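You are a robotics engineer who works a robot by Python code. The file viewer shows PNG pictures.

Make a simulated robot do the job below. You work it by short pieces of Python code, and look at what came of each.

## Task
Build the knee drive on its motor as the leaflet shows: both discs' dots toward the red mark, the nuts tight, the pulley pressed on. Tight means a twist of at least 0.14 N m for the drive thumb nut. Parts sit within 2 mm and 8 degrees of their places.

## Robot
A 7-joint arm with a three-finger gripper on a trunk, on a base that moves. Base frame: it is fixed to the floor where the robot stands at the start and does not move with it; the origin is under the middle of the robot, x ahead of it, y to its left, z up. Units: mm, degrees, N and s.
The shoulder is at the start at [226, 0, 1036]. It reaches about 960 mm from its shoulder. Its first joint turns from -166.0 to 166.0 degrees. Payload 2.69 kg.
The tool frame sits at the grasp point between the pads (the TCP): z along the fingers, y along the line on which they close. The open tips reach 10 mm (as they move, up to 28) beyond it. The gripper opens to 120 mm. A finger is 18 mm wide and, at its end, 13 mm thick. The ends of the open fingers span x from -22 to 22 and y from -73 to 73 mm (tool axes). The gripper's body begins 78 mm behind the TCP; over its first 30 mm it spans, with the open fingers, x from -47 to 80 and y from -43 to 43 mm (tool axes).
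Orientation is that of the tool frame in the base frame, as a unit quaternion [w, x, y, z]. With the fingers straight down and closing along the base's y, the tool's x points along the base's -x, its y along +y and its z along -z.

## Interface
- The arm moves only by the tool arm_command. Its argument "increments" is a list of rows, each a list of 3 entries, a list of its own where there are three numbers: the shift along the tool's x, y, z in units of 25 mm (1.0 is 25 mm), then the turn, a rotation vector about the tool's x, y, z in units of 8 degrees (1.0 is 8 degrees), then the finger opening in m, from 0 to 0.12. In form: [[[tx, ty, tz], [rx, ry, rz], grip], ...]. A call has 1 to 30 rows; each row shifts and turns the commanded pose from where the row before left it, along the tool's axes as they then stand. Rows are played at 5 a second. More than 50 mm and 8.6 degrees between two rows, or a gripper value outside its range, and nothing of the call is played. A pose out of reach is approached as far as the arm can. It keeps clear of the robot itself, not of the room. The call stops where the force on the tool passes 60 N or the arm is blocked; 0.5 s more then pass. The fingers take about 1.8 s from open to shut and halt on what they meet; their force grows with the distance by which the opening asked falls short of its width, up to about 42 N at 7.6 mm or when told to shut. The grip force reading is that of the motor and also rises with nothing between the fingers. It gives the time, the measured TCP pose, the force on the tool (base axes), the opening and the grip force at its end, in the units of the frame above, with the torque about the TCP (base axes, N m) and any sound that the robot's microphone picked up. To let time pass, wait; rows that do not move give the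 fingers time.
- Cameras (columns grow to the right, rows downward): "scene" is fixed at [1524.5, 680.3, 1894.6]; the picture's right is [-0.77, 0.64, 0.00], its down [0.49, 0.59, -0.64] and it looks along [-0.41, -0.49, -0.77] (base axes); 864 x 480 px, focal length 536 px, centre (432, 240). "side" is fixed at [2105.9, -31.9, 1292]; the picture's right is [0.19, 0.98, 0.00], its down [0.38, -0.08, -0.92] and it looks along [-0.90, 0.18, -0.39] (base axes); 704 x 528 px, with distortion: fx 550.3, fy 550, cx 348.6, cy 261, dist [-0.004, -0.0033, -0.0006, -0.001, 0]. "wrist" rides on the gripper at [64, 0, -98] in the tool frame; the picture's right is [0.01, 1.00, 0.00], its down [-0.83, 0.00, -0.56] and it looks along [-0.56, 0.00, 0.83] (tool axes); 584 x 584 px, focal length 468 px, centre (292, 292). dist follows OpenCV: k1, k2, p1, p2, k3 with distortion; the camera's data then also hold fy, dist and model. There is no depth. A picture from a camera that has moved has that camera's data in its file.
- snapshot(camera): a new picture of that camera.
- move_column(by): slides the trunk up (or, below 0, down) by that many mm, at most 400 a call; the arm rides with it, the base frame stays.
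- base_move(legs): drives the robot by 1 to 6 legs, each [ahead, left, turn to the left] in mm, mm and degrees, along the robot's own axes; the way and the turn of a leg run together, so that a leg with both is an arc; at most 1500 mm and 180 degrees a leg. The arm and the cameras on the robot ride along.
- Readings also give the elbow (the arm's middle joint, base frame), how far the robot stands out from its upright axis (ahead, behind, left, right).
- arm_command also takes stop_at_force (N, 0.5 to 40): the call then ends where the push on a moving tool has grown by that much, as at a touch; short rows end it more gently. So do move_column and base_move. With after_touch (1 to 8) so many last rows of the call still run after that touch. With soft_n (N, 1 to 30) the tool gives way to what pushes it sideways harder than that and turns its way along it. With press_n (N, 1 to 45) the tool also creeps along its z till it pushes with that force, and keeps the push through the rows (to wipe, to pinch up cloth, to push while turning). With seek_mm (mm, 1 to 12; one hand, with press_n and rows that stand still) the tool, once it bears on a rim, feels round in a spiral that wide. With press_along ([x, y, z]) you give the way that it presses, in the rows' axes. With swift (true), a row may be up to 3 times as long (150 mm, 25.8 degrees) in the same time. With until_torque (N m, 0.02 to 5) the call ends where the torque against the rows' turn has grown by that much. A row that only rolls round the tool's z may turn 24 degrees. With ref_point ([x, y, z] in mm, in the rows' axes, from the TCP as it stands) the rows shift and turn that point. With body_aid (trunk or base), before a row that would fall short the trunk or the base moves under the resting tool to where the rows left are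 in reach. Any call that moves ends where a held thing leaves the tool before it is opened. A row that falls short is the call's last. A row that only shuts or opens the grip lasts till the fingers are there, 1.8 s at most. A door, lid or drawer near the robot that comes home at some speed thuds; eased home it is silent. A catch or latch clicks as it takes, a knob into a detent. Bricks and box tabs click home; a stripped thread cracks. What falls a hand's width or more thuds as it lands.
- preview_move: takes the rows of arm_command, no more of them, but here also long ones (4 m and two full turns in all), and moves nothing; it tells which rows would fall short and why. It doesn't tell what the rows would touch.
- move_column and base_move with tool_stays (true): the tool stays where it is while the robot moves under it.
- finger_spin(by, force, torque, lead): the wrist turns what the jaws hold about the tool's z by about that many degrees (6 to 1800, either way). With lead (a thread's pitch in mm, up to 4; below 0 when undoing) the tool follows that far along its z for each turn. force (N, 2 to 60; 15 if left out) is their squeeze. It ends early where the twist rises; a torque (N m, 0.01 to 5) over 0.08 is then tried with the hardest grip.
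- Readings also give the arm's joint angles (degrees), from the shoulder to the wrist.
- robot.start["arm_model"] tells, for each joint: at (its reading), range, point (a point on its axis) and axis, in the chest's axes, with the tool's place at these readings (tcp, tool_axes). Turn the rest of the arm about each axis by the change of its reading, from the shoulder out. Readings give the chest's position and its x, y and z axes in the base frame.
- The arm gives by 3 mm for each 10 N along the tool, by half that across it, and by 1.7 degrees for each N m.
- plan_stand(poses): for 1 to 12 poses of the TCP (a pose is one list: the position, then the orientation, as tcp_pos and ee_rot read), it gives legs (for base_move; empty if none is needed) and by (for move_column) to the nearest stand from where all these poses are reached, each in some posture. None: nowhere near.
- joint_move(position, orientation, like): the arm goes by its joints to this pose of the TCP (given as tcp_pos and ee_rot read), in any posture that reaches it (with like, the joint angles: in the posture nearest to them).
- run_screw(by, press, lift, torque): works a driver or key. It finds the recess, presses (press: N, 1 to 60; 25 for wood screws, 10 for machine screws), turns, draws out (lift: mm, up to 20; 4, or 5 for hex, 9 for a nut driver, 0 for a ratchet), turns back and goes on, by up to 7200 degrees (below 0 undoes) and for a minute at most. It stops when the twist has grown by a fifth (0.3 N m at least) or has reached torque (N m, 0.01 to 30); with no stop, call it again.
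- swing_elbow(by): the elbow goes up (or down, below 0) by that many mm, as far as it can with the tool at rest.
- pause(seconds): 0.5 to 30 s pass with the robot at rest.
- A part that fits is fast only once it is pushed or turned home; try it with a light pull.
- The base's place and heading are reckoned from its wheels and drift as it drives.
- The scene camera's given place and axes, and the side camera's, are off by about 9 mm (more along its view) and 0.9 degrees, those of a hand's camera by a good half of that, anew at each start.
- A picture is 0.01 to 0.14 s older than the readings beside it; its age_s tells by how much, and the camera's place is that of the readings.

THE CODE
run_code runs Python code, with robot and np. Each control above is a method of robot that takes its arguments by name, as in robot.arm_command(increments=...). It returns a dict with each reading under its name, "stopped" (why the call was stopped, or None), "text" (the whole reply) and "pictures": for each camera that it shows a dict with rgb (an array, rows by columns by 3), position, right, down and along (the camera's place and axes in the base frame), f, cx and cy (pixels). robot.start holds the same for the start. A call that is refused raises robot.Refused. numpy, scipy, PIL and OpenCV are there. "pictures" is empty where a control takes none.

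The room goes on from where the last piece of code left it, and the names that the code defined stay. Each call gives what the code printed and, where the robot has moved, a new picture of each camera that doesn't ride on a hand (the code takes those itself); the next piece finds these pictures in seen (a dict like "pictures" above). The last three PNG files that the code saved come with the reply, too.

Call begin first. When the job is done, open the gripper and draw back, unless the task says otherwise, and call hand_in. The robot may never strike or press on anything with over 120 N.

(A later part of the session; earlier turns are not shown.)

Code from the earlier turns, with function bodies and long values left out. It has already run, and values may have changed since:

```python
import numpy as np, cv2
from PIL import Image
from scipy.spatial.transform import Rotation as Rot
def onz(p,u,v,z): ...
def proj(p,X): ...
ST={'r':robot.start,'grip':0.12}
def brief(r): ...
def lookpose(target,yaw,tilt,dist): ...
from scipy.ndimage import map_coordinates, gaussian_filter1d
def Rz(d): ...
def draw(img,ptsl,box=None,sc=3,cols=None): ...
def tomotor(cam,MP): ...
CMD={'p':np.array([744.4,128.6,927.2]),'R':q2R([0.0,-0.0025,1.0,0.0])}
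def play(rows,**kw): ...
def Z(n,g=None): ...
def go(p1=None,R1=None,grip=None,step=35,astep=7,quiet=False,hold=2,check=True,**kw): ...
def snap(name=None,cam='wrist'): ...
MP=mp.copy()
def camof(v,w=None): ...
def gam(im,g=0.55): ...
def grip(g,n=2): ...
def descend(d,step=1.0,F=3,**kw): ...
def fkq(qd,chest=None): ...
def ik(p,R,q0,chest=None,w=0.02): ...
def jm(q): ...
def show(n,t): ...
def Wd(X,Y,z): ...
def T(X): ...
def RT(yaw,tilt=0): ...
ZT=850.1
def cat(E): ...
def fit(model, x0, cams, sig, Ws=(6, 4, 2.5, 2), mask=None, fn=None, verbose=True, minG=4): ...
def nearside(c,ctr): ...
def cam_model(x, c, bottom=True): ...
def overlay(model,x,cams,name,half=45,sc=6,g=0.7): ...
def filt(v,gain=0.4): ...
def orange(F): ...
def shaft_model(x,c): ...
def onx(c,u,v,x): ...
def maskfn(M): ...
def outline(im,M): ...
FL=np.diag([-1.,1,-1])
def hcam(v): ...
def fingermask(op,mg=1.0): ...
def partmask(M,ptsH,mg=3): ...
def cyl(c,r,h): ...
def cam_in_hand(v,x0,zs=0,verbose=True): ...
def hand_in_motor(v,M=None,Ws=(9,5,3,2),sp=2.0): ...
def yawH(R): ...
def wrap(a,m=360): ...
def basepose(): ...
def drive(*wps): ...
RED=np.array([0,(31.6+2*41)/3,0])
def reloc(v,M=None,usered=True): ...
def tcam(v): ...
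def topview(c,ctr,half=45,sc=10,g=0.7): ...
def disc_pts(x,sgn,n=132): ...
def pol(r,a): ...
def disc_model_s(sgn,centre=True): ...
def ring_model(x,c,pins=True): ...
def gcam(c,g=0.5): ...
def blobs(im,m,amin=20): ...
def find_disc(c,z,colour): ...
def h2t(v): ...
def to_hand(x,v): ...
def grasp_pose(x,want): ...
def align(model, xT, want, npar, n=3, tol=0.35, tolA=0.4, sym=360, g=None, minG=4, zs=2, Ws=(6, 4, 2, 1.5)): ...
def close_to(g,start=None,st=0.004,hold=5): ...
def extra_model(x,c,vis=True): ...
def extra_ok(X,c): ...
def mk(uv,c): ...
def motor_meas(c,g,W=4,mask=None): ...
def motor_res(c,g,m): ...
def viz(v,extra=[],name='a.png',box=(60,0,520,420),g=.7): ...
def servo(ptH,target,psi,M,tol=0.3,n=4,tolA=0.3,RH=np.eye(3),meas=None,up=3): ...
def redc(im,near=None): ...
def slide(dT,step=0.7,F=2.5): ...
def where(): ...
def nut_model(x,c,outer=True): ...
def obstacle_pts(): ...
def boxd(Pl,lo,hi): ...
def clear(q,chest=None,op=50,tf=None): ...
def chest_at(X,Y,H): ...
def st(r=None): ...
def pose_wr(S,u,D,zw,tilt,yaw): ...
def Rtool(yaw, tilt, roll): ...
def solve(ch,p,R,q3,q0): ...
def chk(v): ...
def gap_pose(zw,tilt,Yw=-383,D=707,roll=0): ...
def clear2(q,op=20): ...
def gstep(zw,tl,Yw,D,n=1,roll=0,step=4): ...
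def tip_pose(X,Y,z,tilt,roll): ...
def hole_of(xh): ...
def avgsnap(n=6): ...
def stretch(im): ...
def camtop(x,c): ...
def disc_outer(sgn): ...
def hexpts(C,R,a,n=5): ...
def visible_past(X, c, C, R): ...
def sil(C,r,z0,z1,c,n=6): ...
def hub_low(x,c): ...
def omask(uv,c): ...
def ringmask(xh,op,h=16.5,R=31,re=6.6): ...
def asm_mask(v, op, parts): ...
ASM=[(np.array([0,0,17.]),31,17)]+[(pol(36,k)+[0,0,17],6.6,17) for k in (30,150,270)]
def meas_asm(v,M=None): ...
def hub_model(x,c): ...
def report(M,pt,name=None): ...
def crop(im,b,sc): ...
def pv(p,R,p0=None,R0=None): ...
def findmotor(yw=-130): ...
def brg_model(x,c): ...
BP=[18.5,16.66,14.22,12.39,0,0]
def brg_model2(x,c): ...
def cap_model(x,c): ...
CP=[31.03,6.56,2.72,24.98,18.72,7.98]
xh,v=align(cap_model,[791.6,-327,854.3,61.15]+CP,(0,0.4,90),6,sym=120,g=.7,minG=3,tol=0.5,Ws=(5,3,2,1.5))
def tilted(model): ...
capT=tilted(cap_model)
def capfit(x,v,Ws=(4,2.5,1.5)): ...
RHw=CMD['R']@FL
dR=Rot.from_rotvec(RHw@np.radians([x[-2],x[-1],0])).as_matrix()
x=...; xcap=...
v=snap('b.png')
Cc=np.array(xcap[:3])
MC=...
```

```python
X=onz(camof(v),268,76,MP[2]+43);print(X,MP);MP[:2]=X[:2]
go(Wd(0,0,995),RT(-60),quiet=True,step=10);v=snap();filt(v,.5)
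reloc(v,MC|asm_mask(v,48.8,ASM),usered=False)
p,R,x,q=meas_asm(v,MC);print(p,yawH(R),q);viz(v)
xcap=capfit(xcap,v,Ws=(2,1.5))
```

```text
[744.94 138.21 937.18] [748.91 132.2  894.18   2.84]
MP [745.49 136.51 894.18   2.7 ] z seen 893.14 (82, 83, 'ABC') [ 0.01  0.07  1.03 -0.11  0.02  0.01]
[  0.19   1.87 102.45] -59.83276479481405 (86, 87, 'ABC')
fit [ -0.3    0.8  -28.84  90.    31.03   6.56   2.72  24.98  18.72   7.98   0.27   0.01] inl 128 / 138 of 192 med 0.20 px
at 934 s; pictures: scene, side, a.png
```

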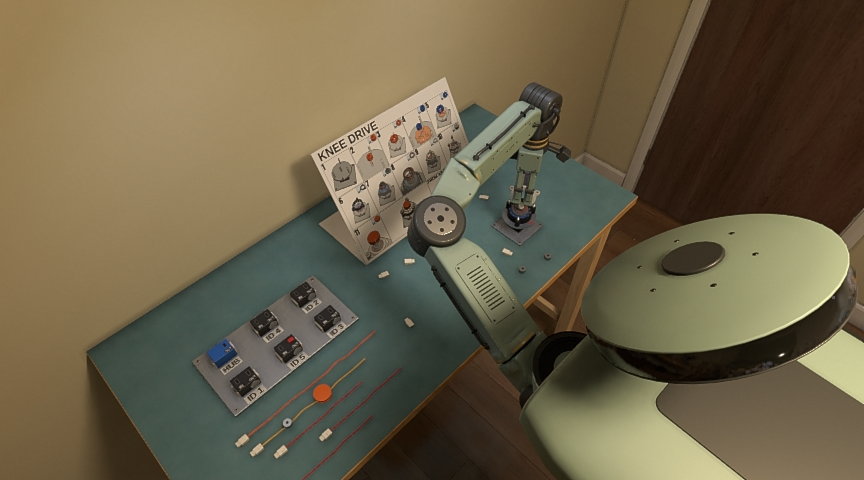

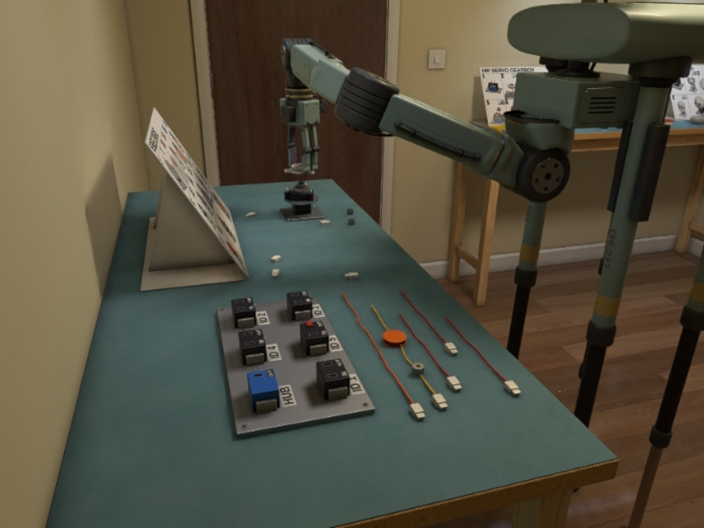

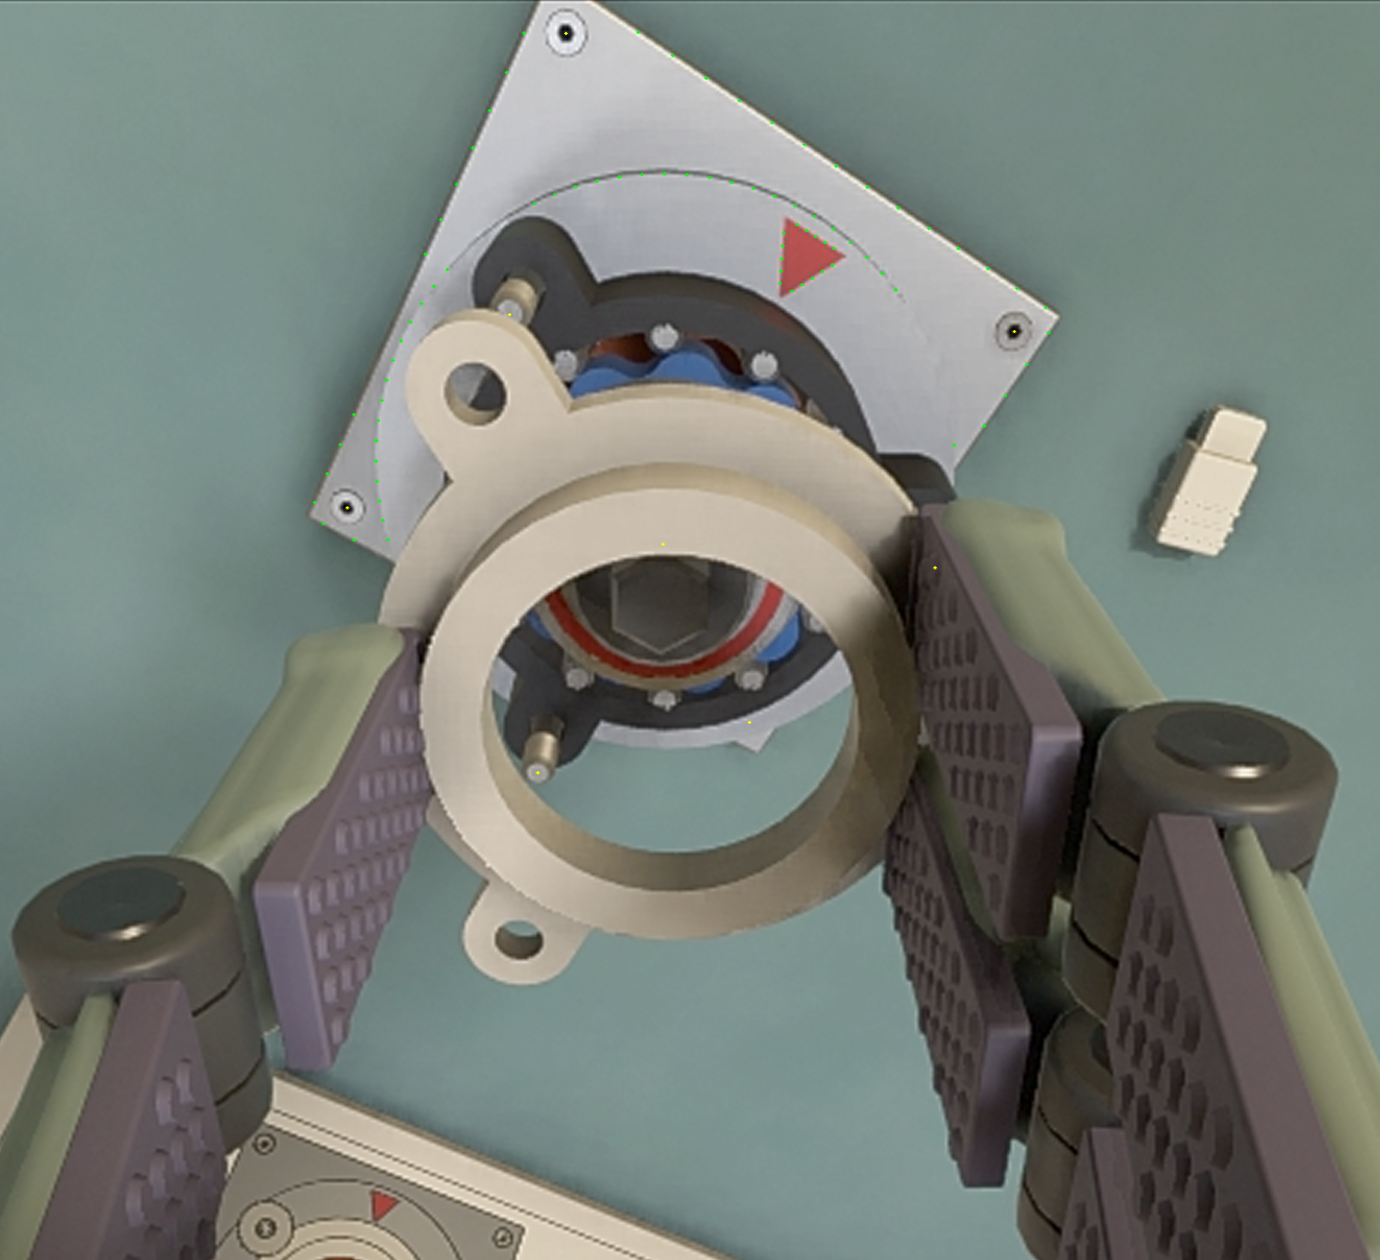

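```python
ptC=np.array([-0.29,0.78,-32.9])
go(CMD['p']+Rz(MP[3])@np.array([0,-1.5,-20]),step=4,check=False,stop_at_force=3,quiet=True)
v,p,R=servo(ptC,[0.1,-0.1,47],-60.03,MC,meas=meas_asm,n=1,tol=0.5)
v,p,R=servo(ptC,[0.1,-0.1,33.5],-60.03,MC,meas=meas_asm,n=5,tol=0.35,tolA=0.3)
viz(v)
```

```text
0 err [0.37 0.17 2.66] ang [0.04 0.02 0.2 ] (79, 82, 'AC') F [0.4, -0.2, 0.0]
1 err [ 0.08  0.32 -0.16] ang [ 0.07 -0.03  0.18] (81, 84, 'ABC') F [0.5, -0.1, 0.2]
0 err [ 0.08  0.28 13.31] ang [ 0.09 -0.03  0.18] (81, 85, 'ABC') F [0.5, -0.1, 0.2]
1 err [-0.13  0.31 -0.41] ang [-0.3   0.35 -0.32] (83, 86, 'BC') F [0.2, -0.3, -0.8]
2 err [0.2  0.53 0.41] ang [ 0.25 -0.2   0.2 ] (83, 85, 'ABC') F [0.4, 0.8, -0.5]
3 err [ 0.07 -0.15  0.09] ang [-0.1   0.18 -0.3 ] (81, 84, 'BC') F [0.1, 0.3, -0.8]
4 err [ 0.36 -0.22  0.16] ang [-0.1  -0.53  0.21] (82, 82, 'AC') F [-0.2, 0.0, -0.1]
5 err [-0.2  -0.11 -0.28] ang [-0.11  0.19  0.19] (82, 84, 'BC') F [-0.2, -0.9, 0.4]
at 946 s; pictures: scene, side, a.png
```

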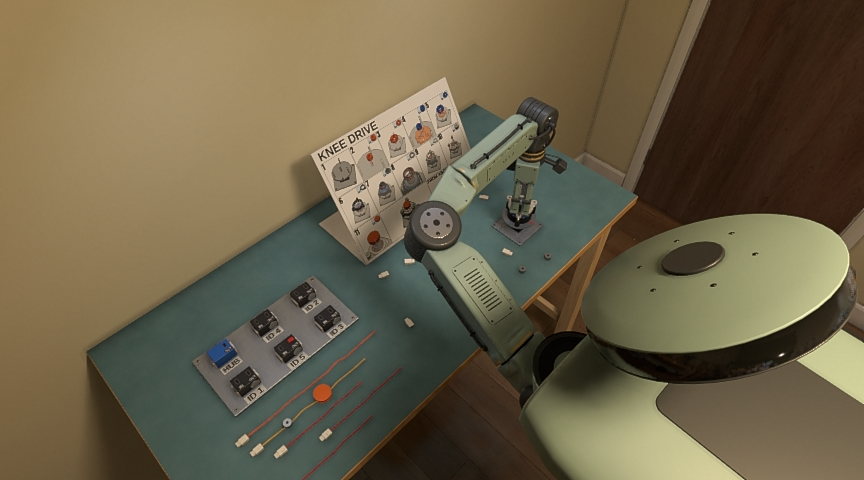

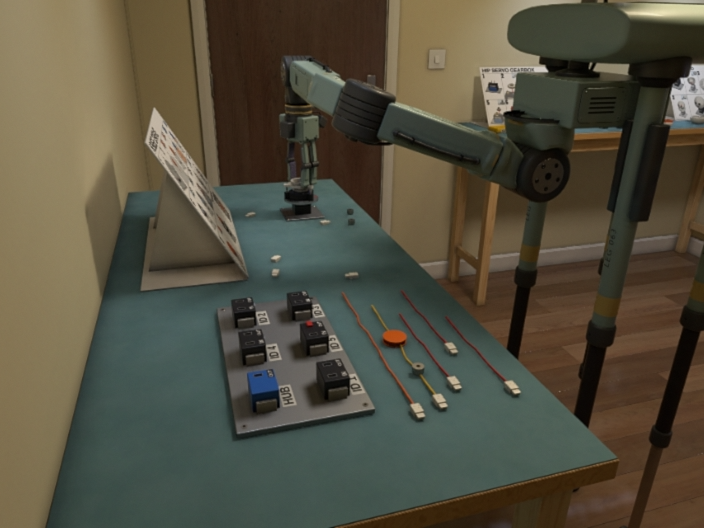

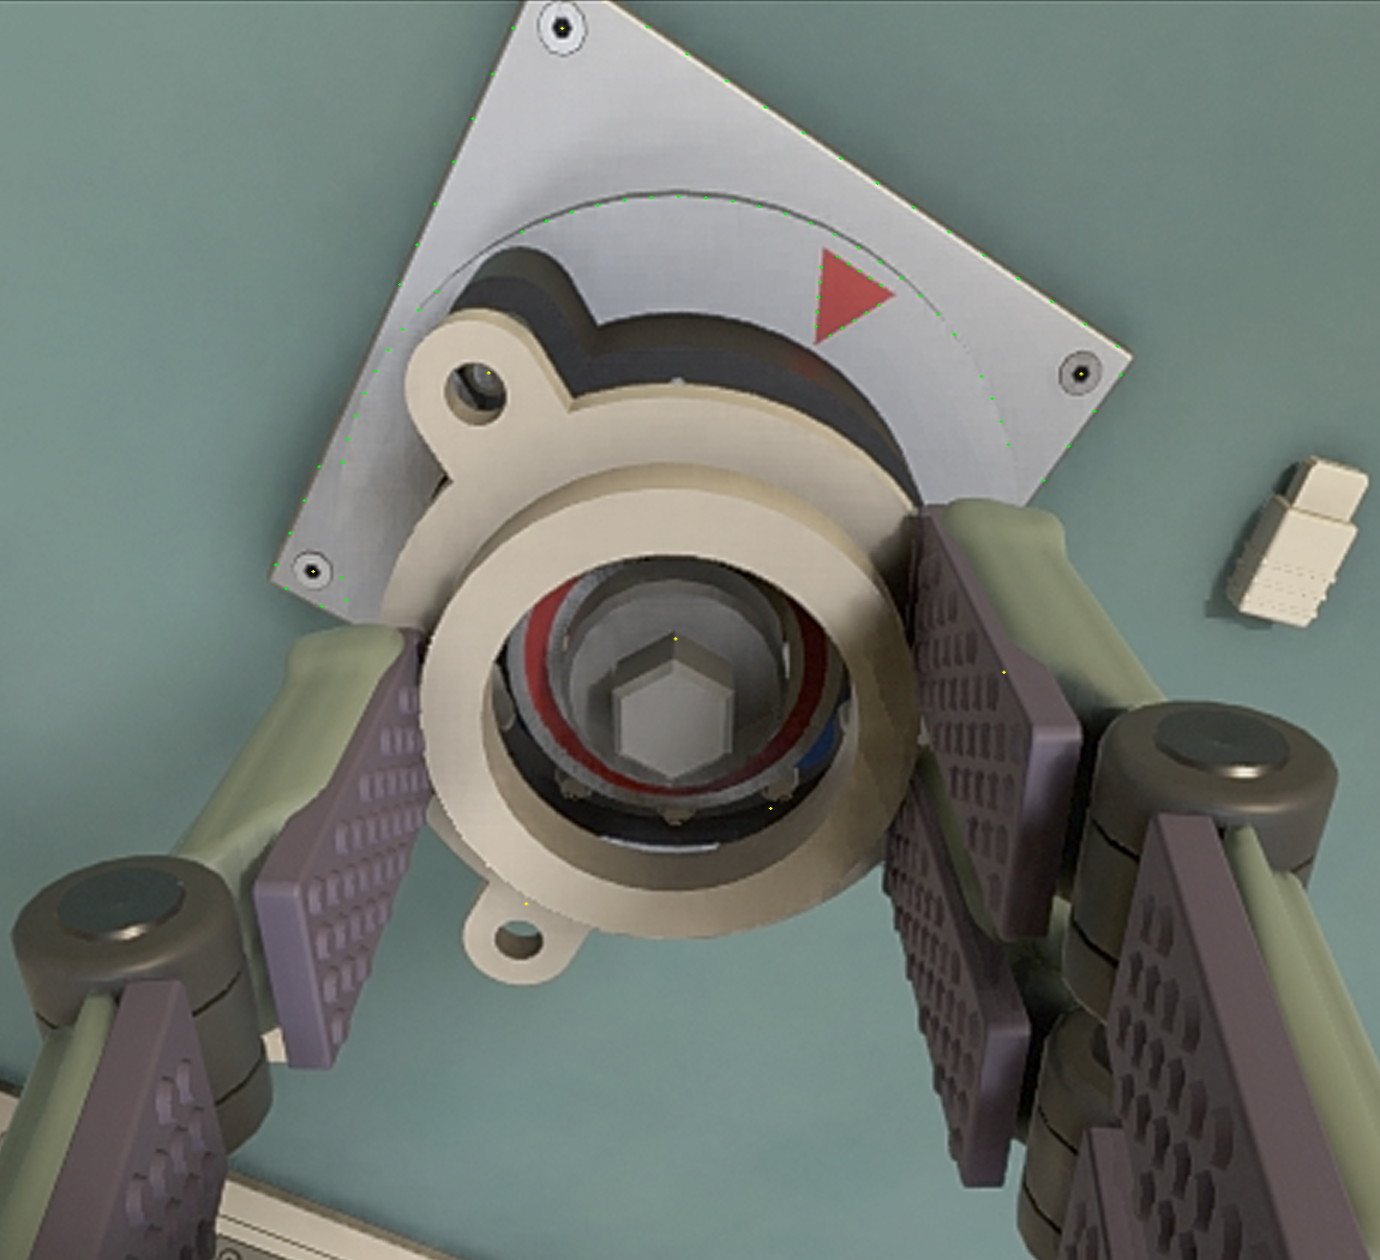

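```python
r=descend(7.5,0.7,4);brief(r);b,v=report(MC,ptC)
if not r['stopped']:
    r=descend(12,0.7,5);brief(r);b,v=report(MC,ptC)
viz(v);x=capfit(xcap,v,Ws=(2,1.5))
```

```text
t 948.5 p [745.3, 136.7, 953.0] yaw -57.2 z [-0.003, -0.001, -1.0] F [-0.1, 0.2, -0.5] T [0.02, -0.01, 0.03] open 48.8 gf 26.7 stop None
    ["joints allow a turn about the tool's z of: [290.0, -60.0]"]
at [ 0.48  0.34 25.92] yaw -59.83 tilt [0.2  0.12] (79, 82, 'BC') F [-0.1, 0.2, -0.5] T [0.02, -0.01, 0.03] None
t 950.6 p [744.7, 136.4, 949.4] yaw -57.2 z [-0.004, 0.0, -1.0] F [-0.3, 0.5, -0.6] T [0.01, 0.01, 0.02] open 48.8 gf 26.3 stop stopped in row 8: the force on the tool changed by as much as was asked; the commanded pose now lies on the row's line, as far along as the tool got
    ["joints allow a turn about the tool's z of: [290.0, -60.0]", "stopped in row 8: the force on the tool changed by as much as was asked; the commanded pose now lies on the row's line, as far along as the tool got"]
at [ 0.5   0.31 23.41] yaw -59.84 tilt [0.21 0.06] (79, 81, 'BC') F [-0.3, 0.5, -0.6] T [0.01, 0.01, 0.02] stopped in row 8: th
fit [ -0.17   0.72 -29.03  90.    31.03   6.56   2.72  24.98  18.72   7.98   0.28  -0.47] inl 125 / 136 of 192 med 0.17 px
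at 951 s; pictures: scene, side, a.png
```

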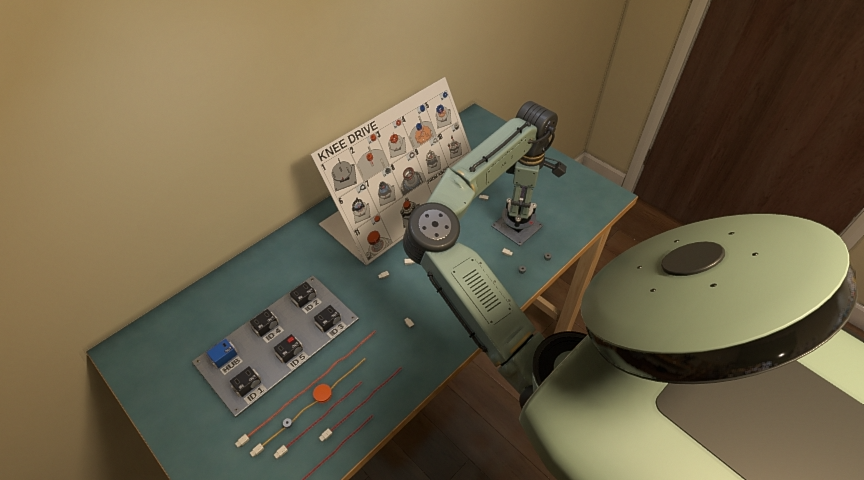

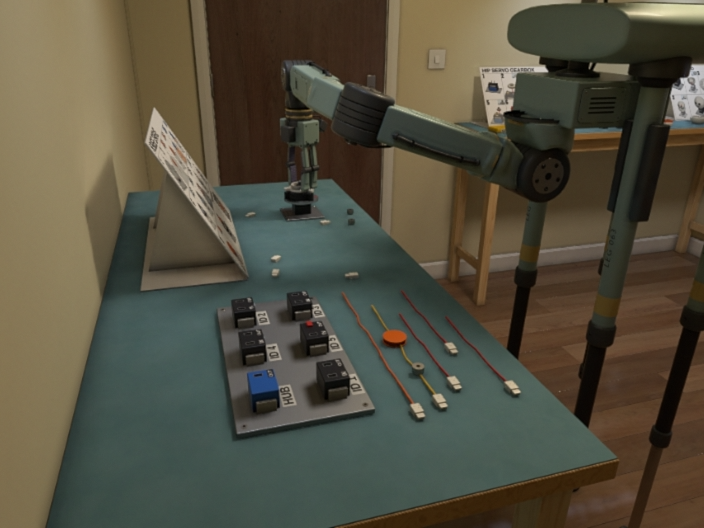

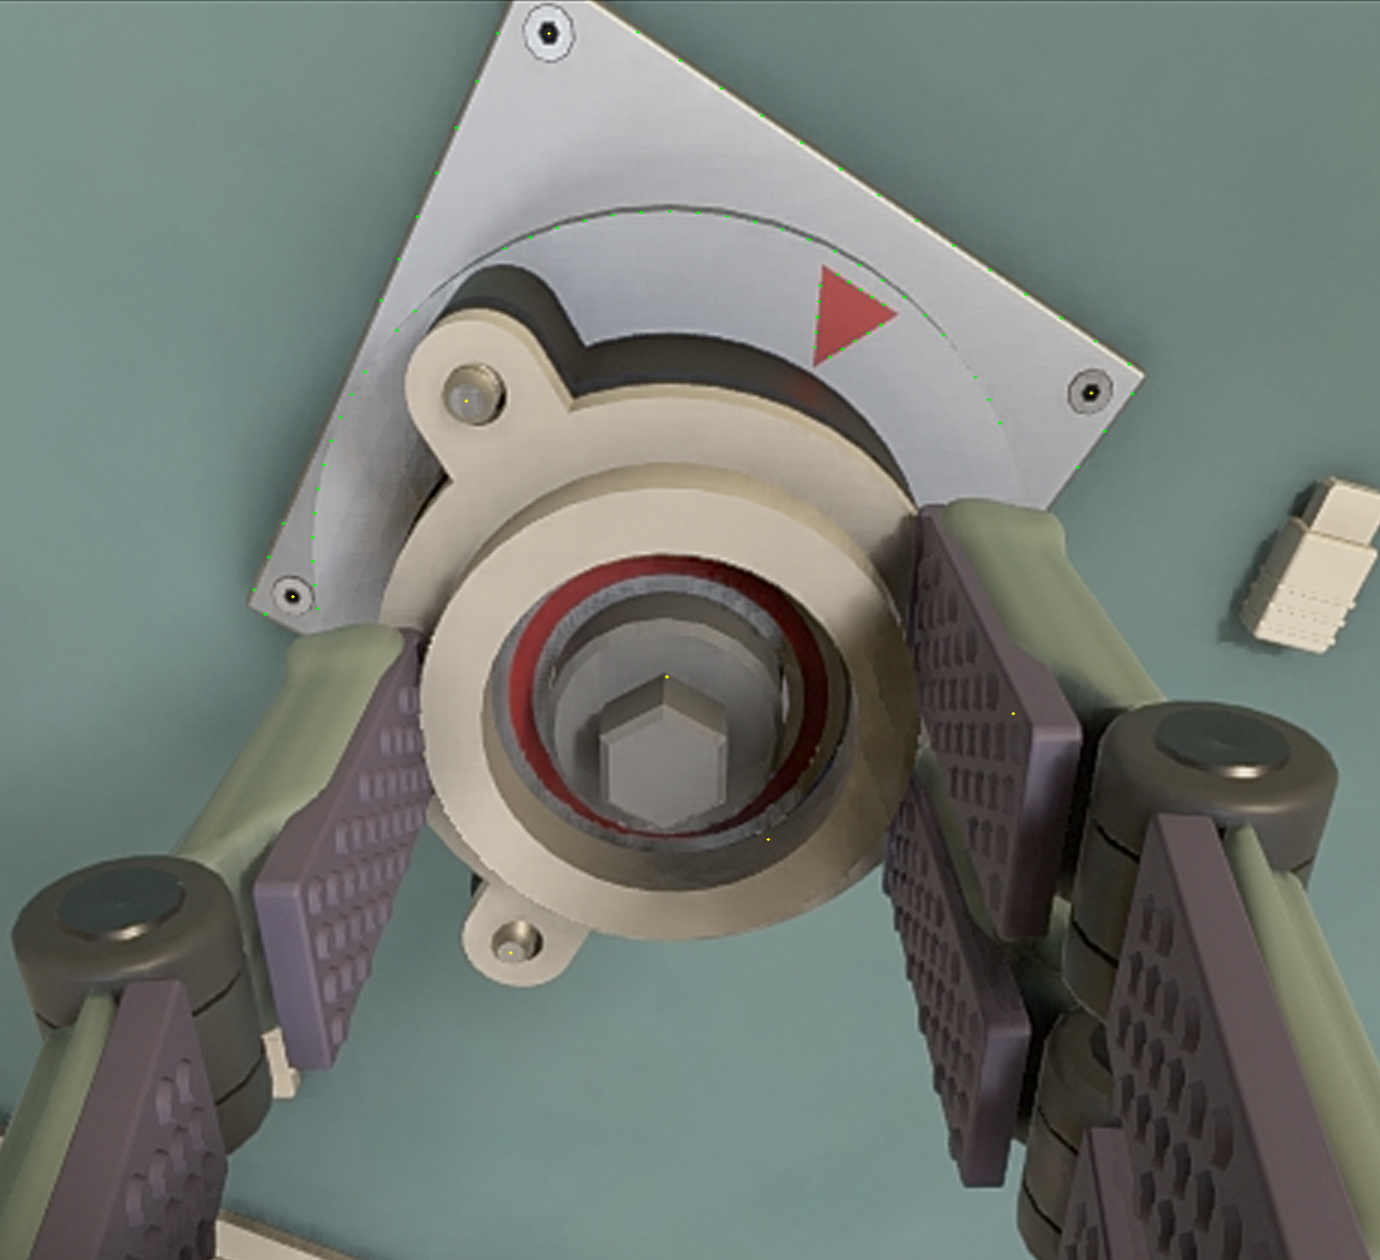

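```python
go(CMD['p']+Rz(MP[3])@np.array([-0.3,-0.65,2.0]),step=0.7,check=False,stop_at_force=4,quiet=True)
b,v=report(MC,ptC)
r=descend(11,0.7,5);b,v=report(MC,ptC)
viz(v);x=capfit(xcap,v,Ws=(2,1.5))
```

```text
at [ 0.51 -0.1  25.42] yaw -59.92 tilt [0.29 0.05] (77, 82, 'BC') F [0.0, 0.4, -0.8] T [0.0, 0.04, -0.02] None
at [ 0.43 -0.12 18.15] yaw -59.92 tilt [0.31 0.06] (80, 81, 'BC') F [0.1, -0.5, 0.2] T [0.0, 0.02, 0.01] stopped in row 16: t
fit [ -0.23   0.75 -28.94  89.99  31.03   6.56   2.72  24.98  18.72   7.98   0.25  -0.18] inl 129 / 138 of 192 med 0.23 px
at 956 s; pictures: scene, side, a.png
```

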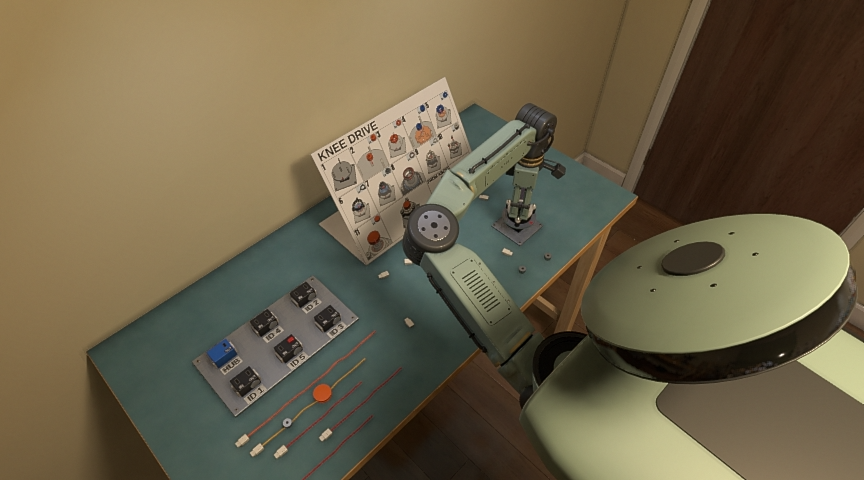

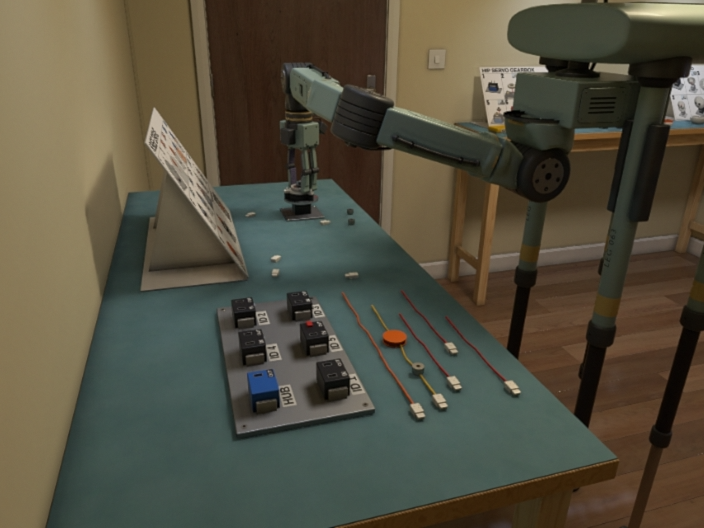

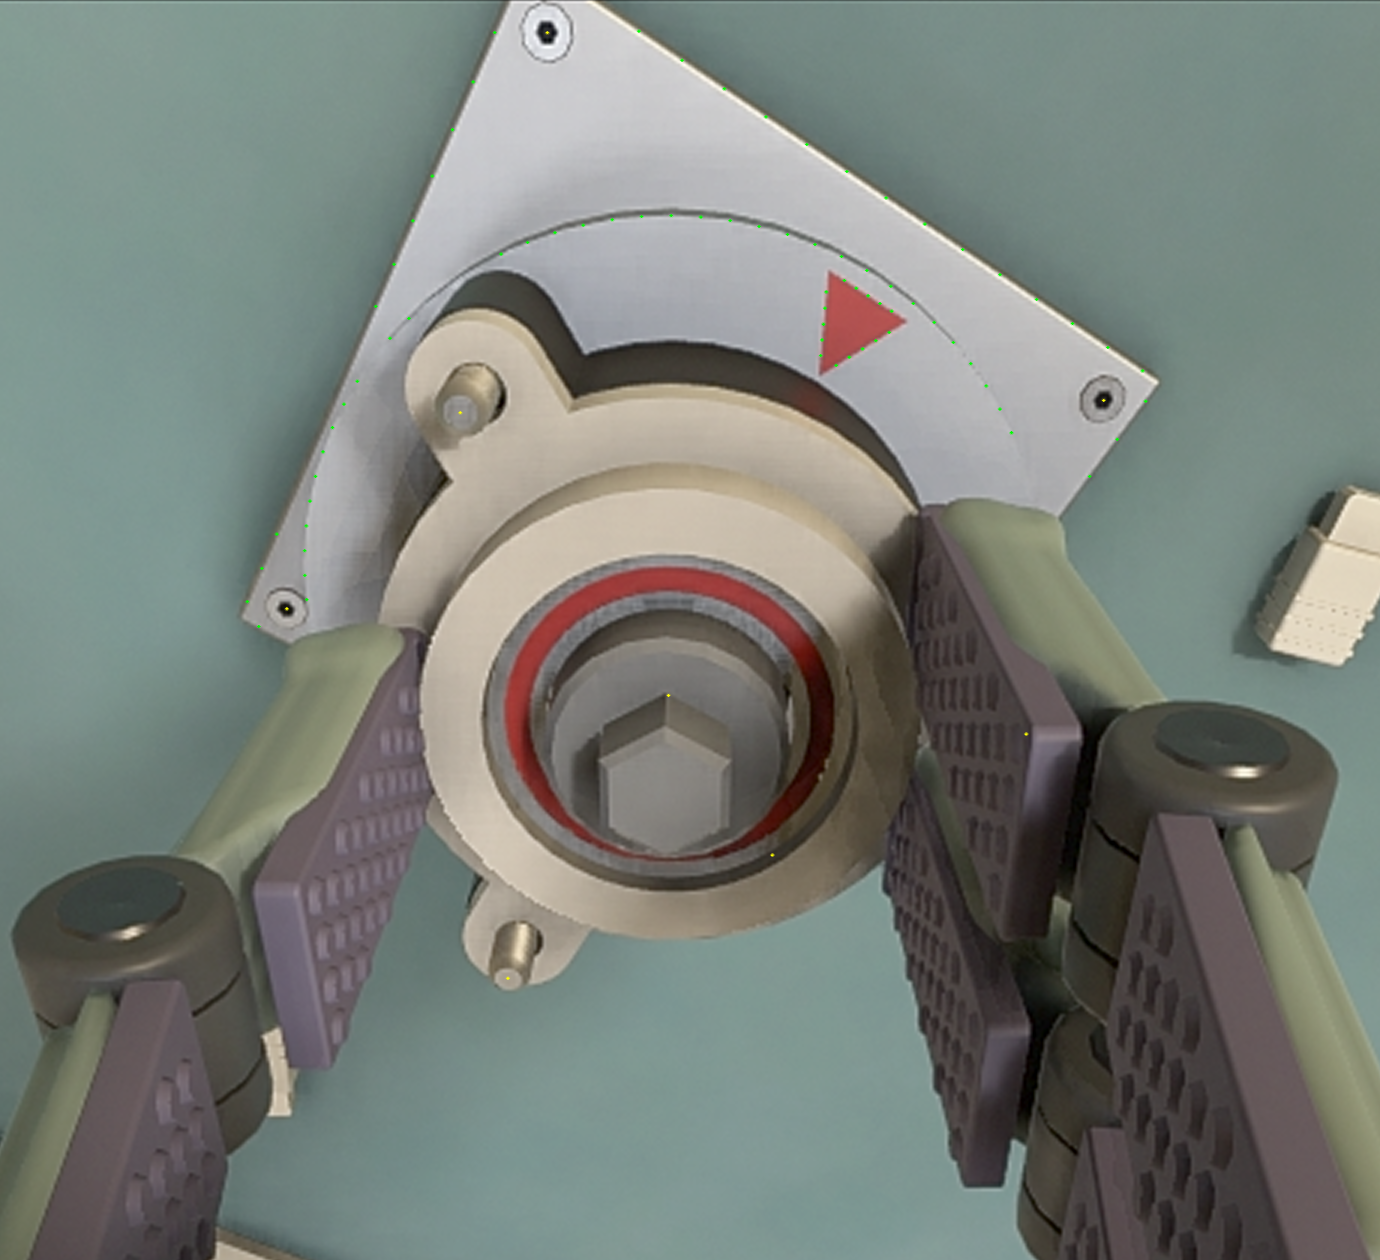

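```python
r=descend(2,0.5,5);b,v=report(MC,ptC)
r=play([[[0,0,0],[0,0,0],g] for g in (0.047,0.051,0.055)]+Z(4,0.055));brief(r)
r=go(CMD['p']+[0,0,12],step=2,check=False,stop_at_force=4)
r=go(CMD['p']+[0,0,25],step=5,check=False,stop_at_force=4)
grip(0.10,5)
ASM+= [(np.array([0,0,21.]),31,4),(np.array([0,0,29.]),25,8)]+[(pol(36,30+120*k)+[0,0,21],6.6,4) for k in range(3)]
vs=[snap()]
go(Wd(0,0,985),RT(-170),quiet=True);vs.append(snap())
cs=[]
for v in vs:
    p,R,x,q=meas_asm(v,fingermask(v['r']['opening'],2));print(p,yawH(R),q);cs.append(v['c'])
x=fit(capT,[0,0,21,30]+CP+[0,0],[gcam(c,0.7) for c in cs],[2,2,2,2,0,0,0,0,0,0,2,2],minG=3,Ws=(3,2,1.5))
overlay(capT,x,cs,'a.png',half=125,sc=3)
fit(brg_model2,[0,0,28,0]+BP,[gcam(c,0.7) for c in cs],[2,2,2,0,0,0,0,0,2,2],minG=3,Ws=(2,1.5))
```

```text
at [ 0.46 -0.15 18.14] yaw -59.97 tilt [0.33 0.06] (80, 81, 'BC') F [-0.7, 0.5, 0.5] T [0.01, 0.04, -0.02] stopped in row 4: th
t 958.8 p [745.8, 135.5, 944.1] yaw -57.2 z [-0.006, 0.001, -1.0] F [0.2, -0.1, 0.2] T [-0.03, -0.05, -0.02] open 54.5 gf 0.0 stop None
    ['mean force: [-0.45, 0.44, 0.09]', "joints allow a turn about the tool's z of: [290.0, -60.0]"]
t 960.6 p [745.2, 135.3, 956.0] yaw -57.2 z [-0.006, 0.001, -1.0] F [0.3, 0.3, 0.2] T [-0.01, 0.0, -0.01] open 54.5 gf 0.1 stop None
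    ['mean force: [0.04, -0.08, 0.07]', "joints allow a turn about the tool's z of: [290.0, -60.0]"]
t 962.2 p [745.6, 136.0, 980.1] yaw -57.2 z [-0.006, 0.001, -1.0] F [1.2, 0.1, -0.4] T [-0.02, -0.02, 0.0] open 54.5 gf 0.0 stop None
    ['mean force: [0.36, -0.21, -0.02]', "joints allow a turn about the tool's z of: [290.0, -60.0]"]
[ 0.86 -1.1  87.39] -59.9085145751041 (93, 95, 'AC')
[ 1.04 -1.25 90.27] -170.34240507089652 (95, 97, 'CD')
fit [ 0.51 -0.21 21.94 29.97 31.03  6.56  2.72 24.98 18.72  7.98 -0.24  0.08] inl 361 / 381 of 384 med 0.18 px
fit [ 0.39 -0.08 27.84  0.   18.5  16.66 14.22 12.39 -0.14  0.29] inl 192 / 192 of 192 med 0.08 px
at 968 s; pictures: scene, side, a.png
```

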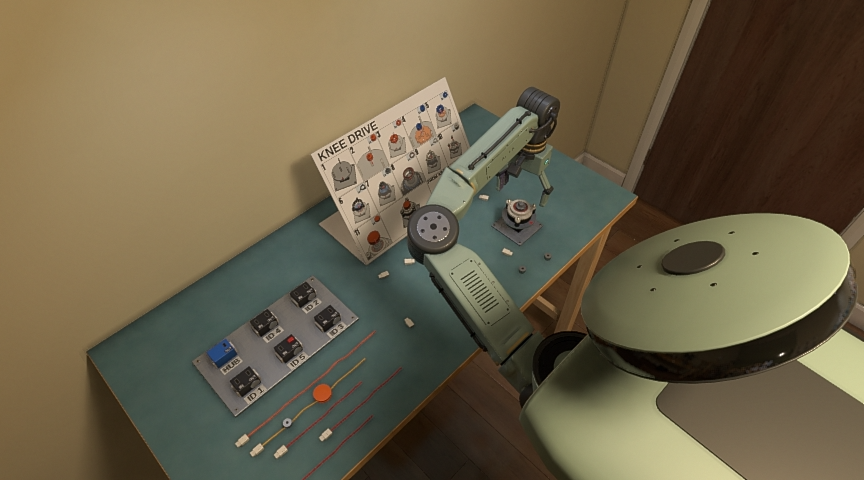

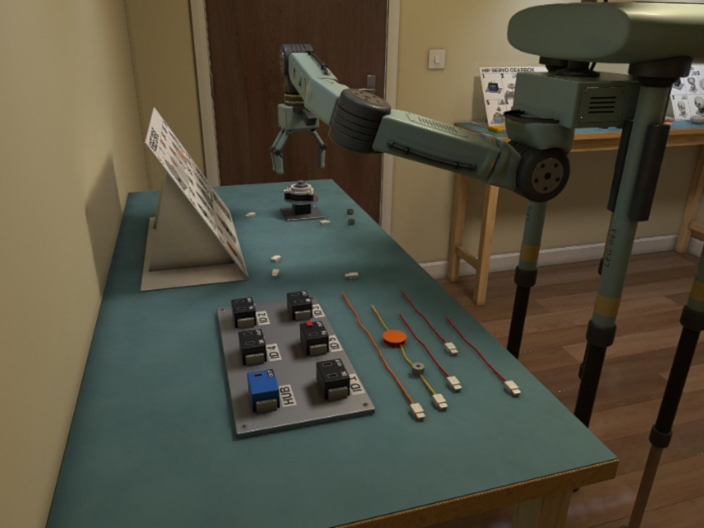

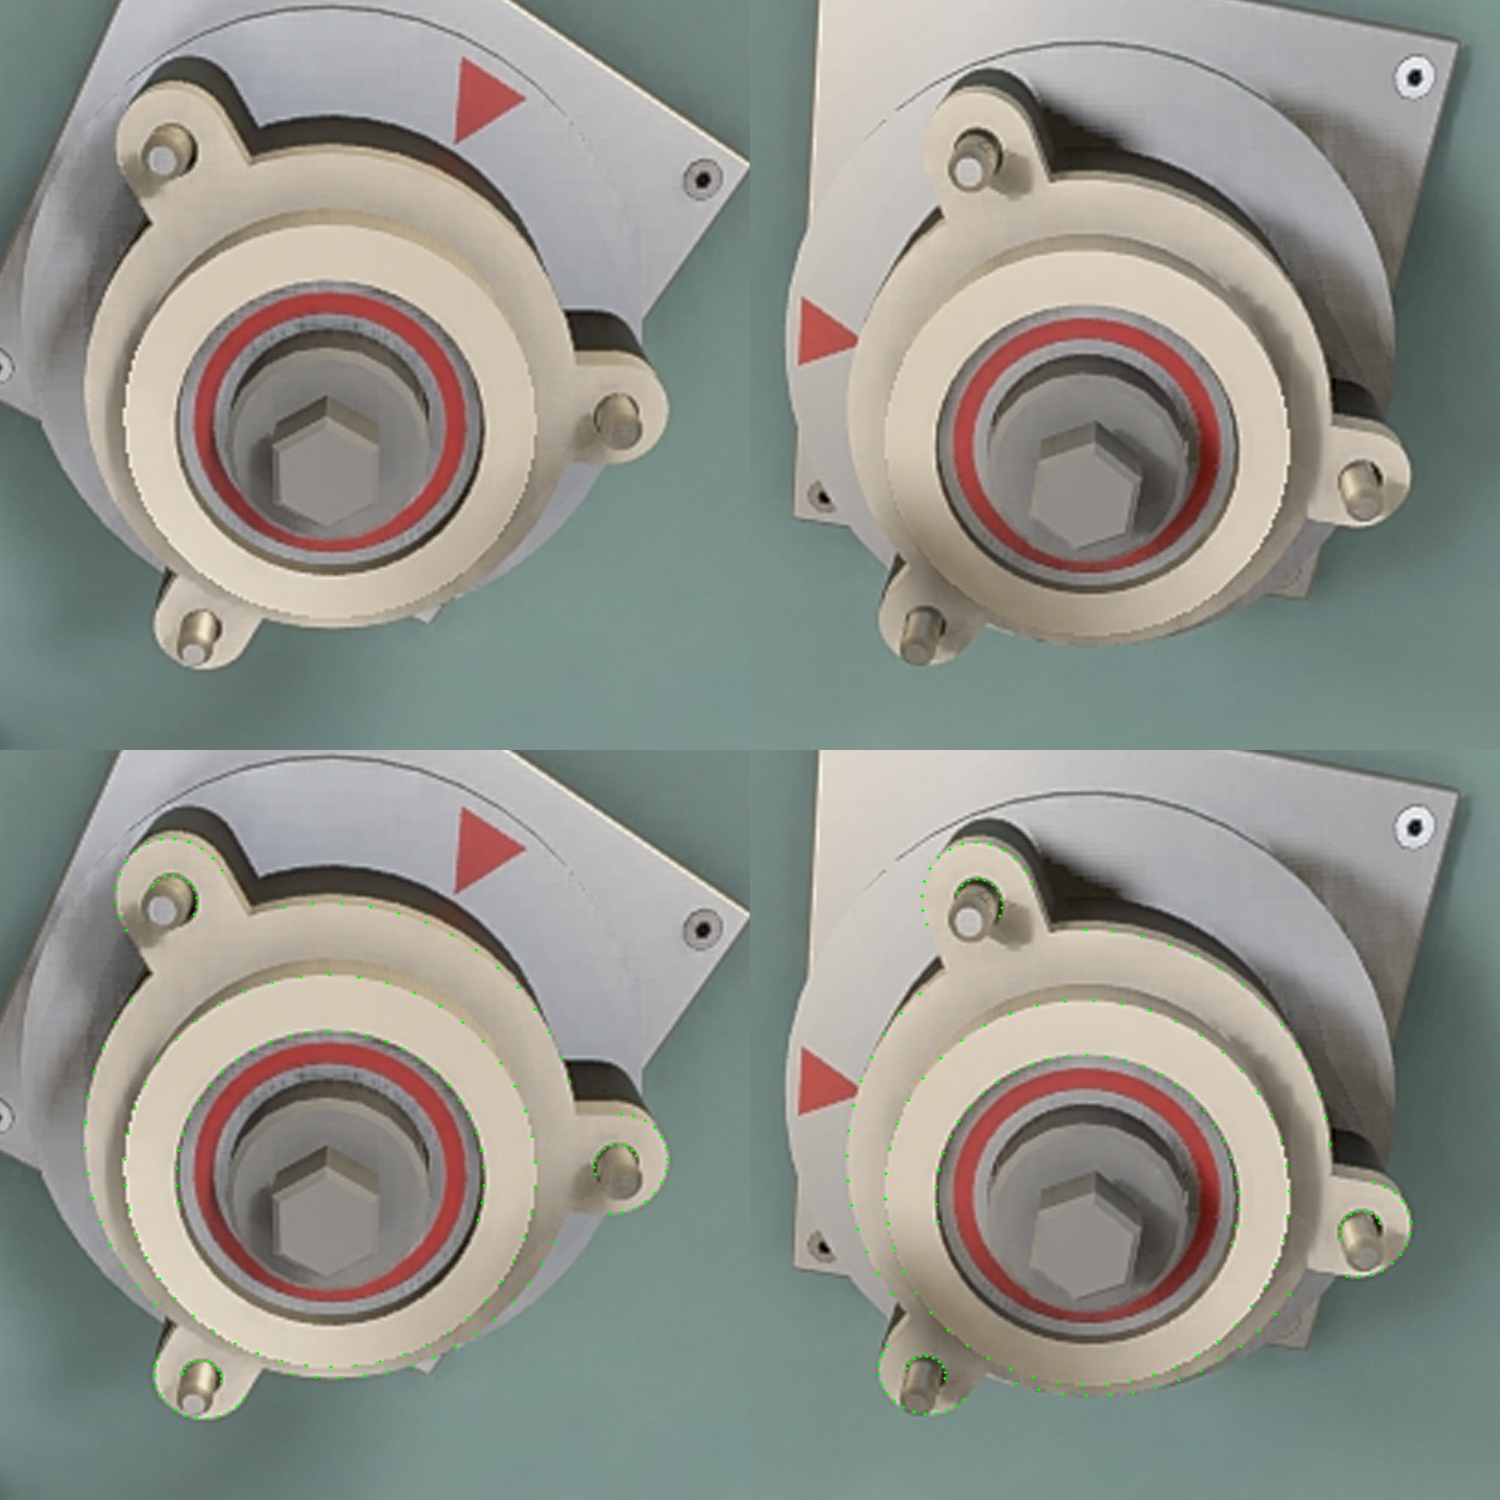

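```python
go(Wd(0,60,1000),RT(-90),quiet=True)
p_,R_=lookpose(Wd(0,20,MP[2]+19),-90+MP[3],35,200);print(T(p_))
go(p_+[0,0,50],R_,quiet=True);go(p_,R_,quiet=True,step=10,stop_at_force=5);v=avgsnap(4);vlow=v
Image.fromarray(draw(gam(v['rgb'],.7),[],(160,170,424,400),5)).save('a.png')
```

```text
[  0.    97.57 942.36]
at 975 s; pictures: scene, side, a.png
```

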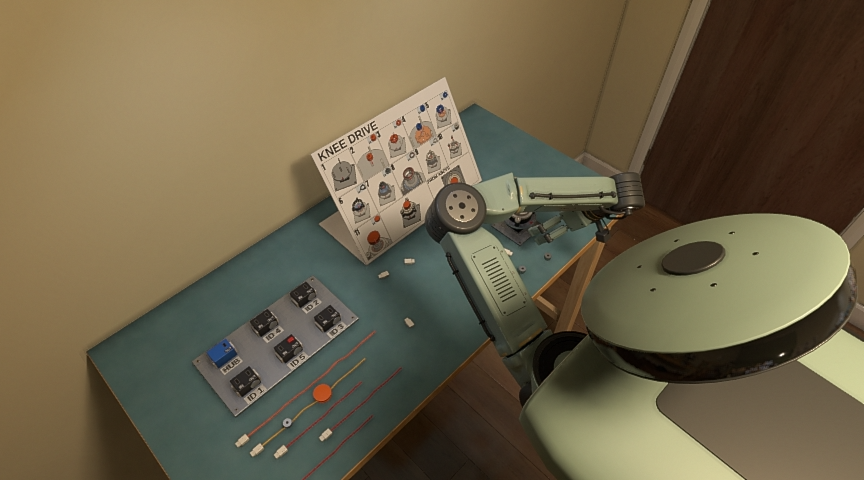

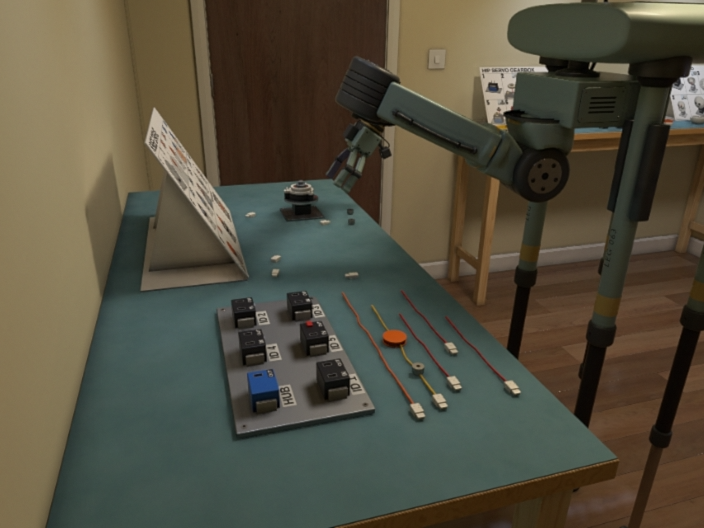

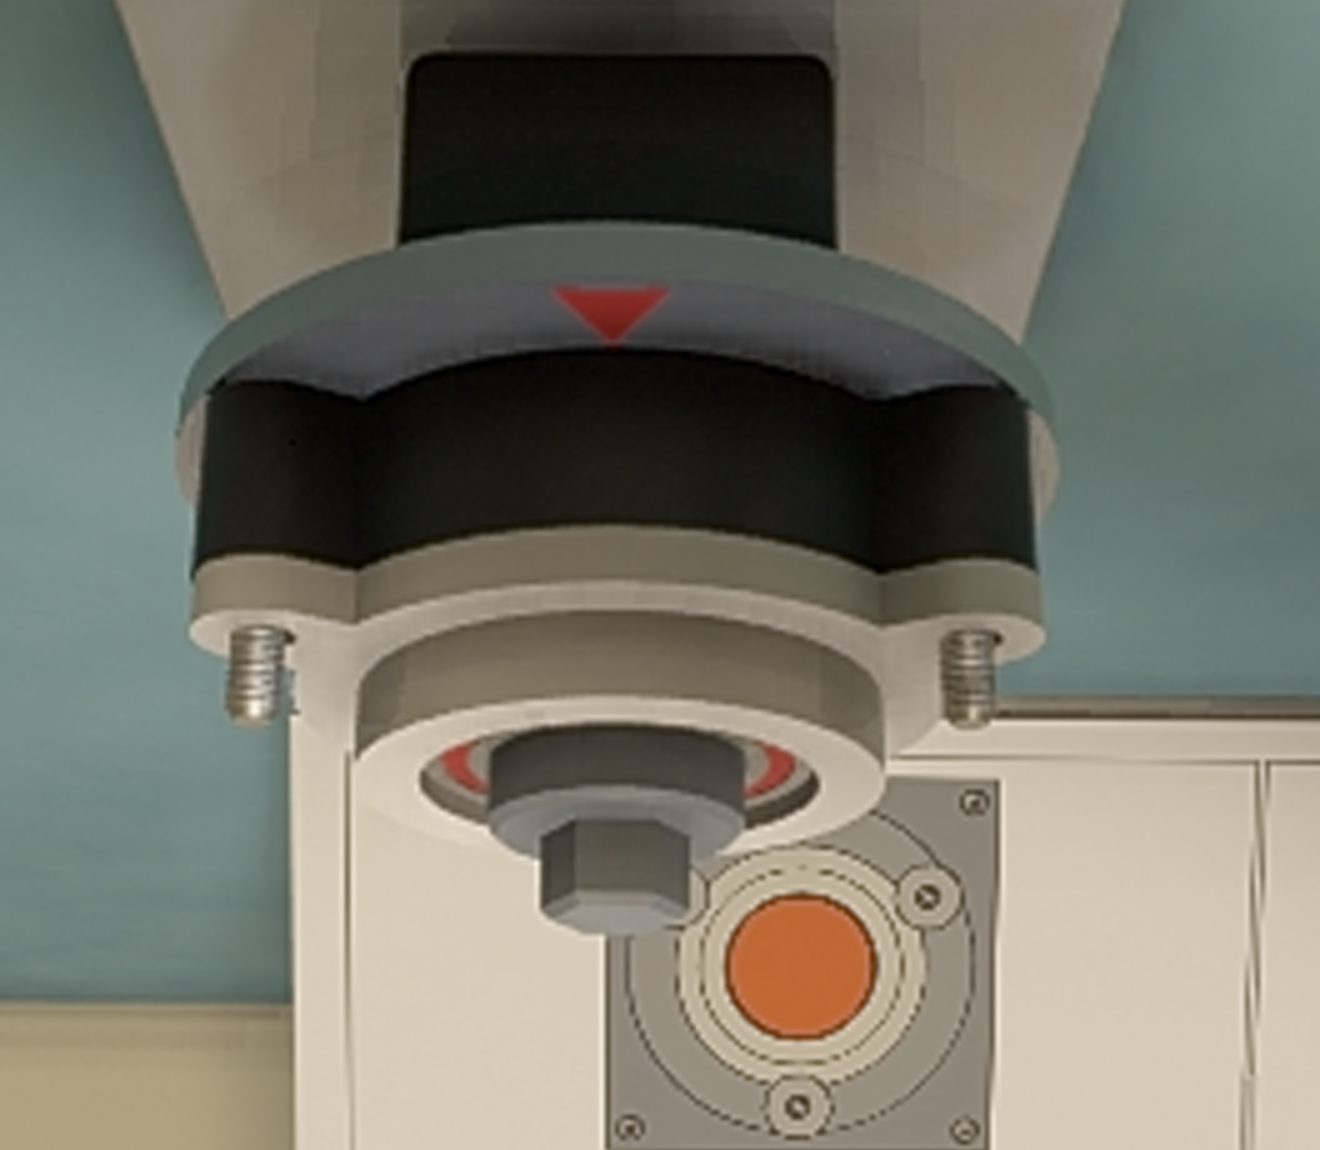

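```python
ASM[-5:]=[(np.array([0,0,22.]),31,5),(np.array([0,0,30.]),25,8)]+[(pol(36,30+120*k)+[0,0,22],6.6,5) for k in range(3)]
v=avgsnap(8);vlow=v
Image.fromarray(np.hstack([draw(gam(v['rgb'],.8),[],(196,285,226,325),24),draw(gam(v['rgb'],.8),[],(339,285,369,325),24)])).save('a.png')
c=tomotor(camof(v),MP)
for k,uv0 in ((0,(353.7,313.5)),(1,(210.7,313))):
    S=pol(36,30+120*k);d=c['position']-S;d[2]=0;d/=np.linalg.norm(d)
    zz=np.arange(21,31,0.05);off=np.array(uv0)-proj(c,S+[0,0,30]);print(off)
    prof=0
    for s_ in (-.8,-.4,0,.4,.8):
        uv=proj(c,S+d*2.4+np.cross(d,[0,0,1])*s_+zz[:,None]*[0,0,1])+off
        prof=prof+map_coordinates(v['rgb'].mean(2),[uv[:,1],uv[:,0]],order=3)
    pr=(prof-gaussian_filter1d(prof,15))[(zz>22.5)&(zz<29)];z2=zz[(zz>22.5)&(zz<29)]
    ps=np.arange(0.6,2.5,0.01);A=[abs((pr*np.hanning(len(pr))*np.exp(2j*np.pi*z2/p)).sum()) for p in ps];print('pitch',ps[np.argmax(A)])
p_,R_=lookpose(Wd(68,110,ZT+5),-90+MP[3],30,210);print(T(p_))
```

```text
[ 1.29 -2.95]
pitch 1.0600000000000005
[ 1.93 -2.72]
pitch 1.1200000000000006
[ 68.   193.69 895.37]
at 975 s; pictures: a.png
```

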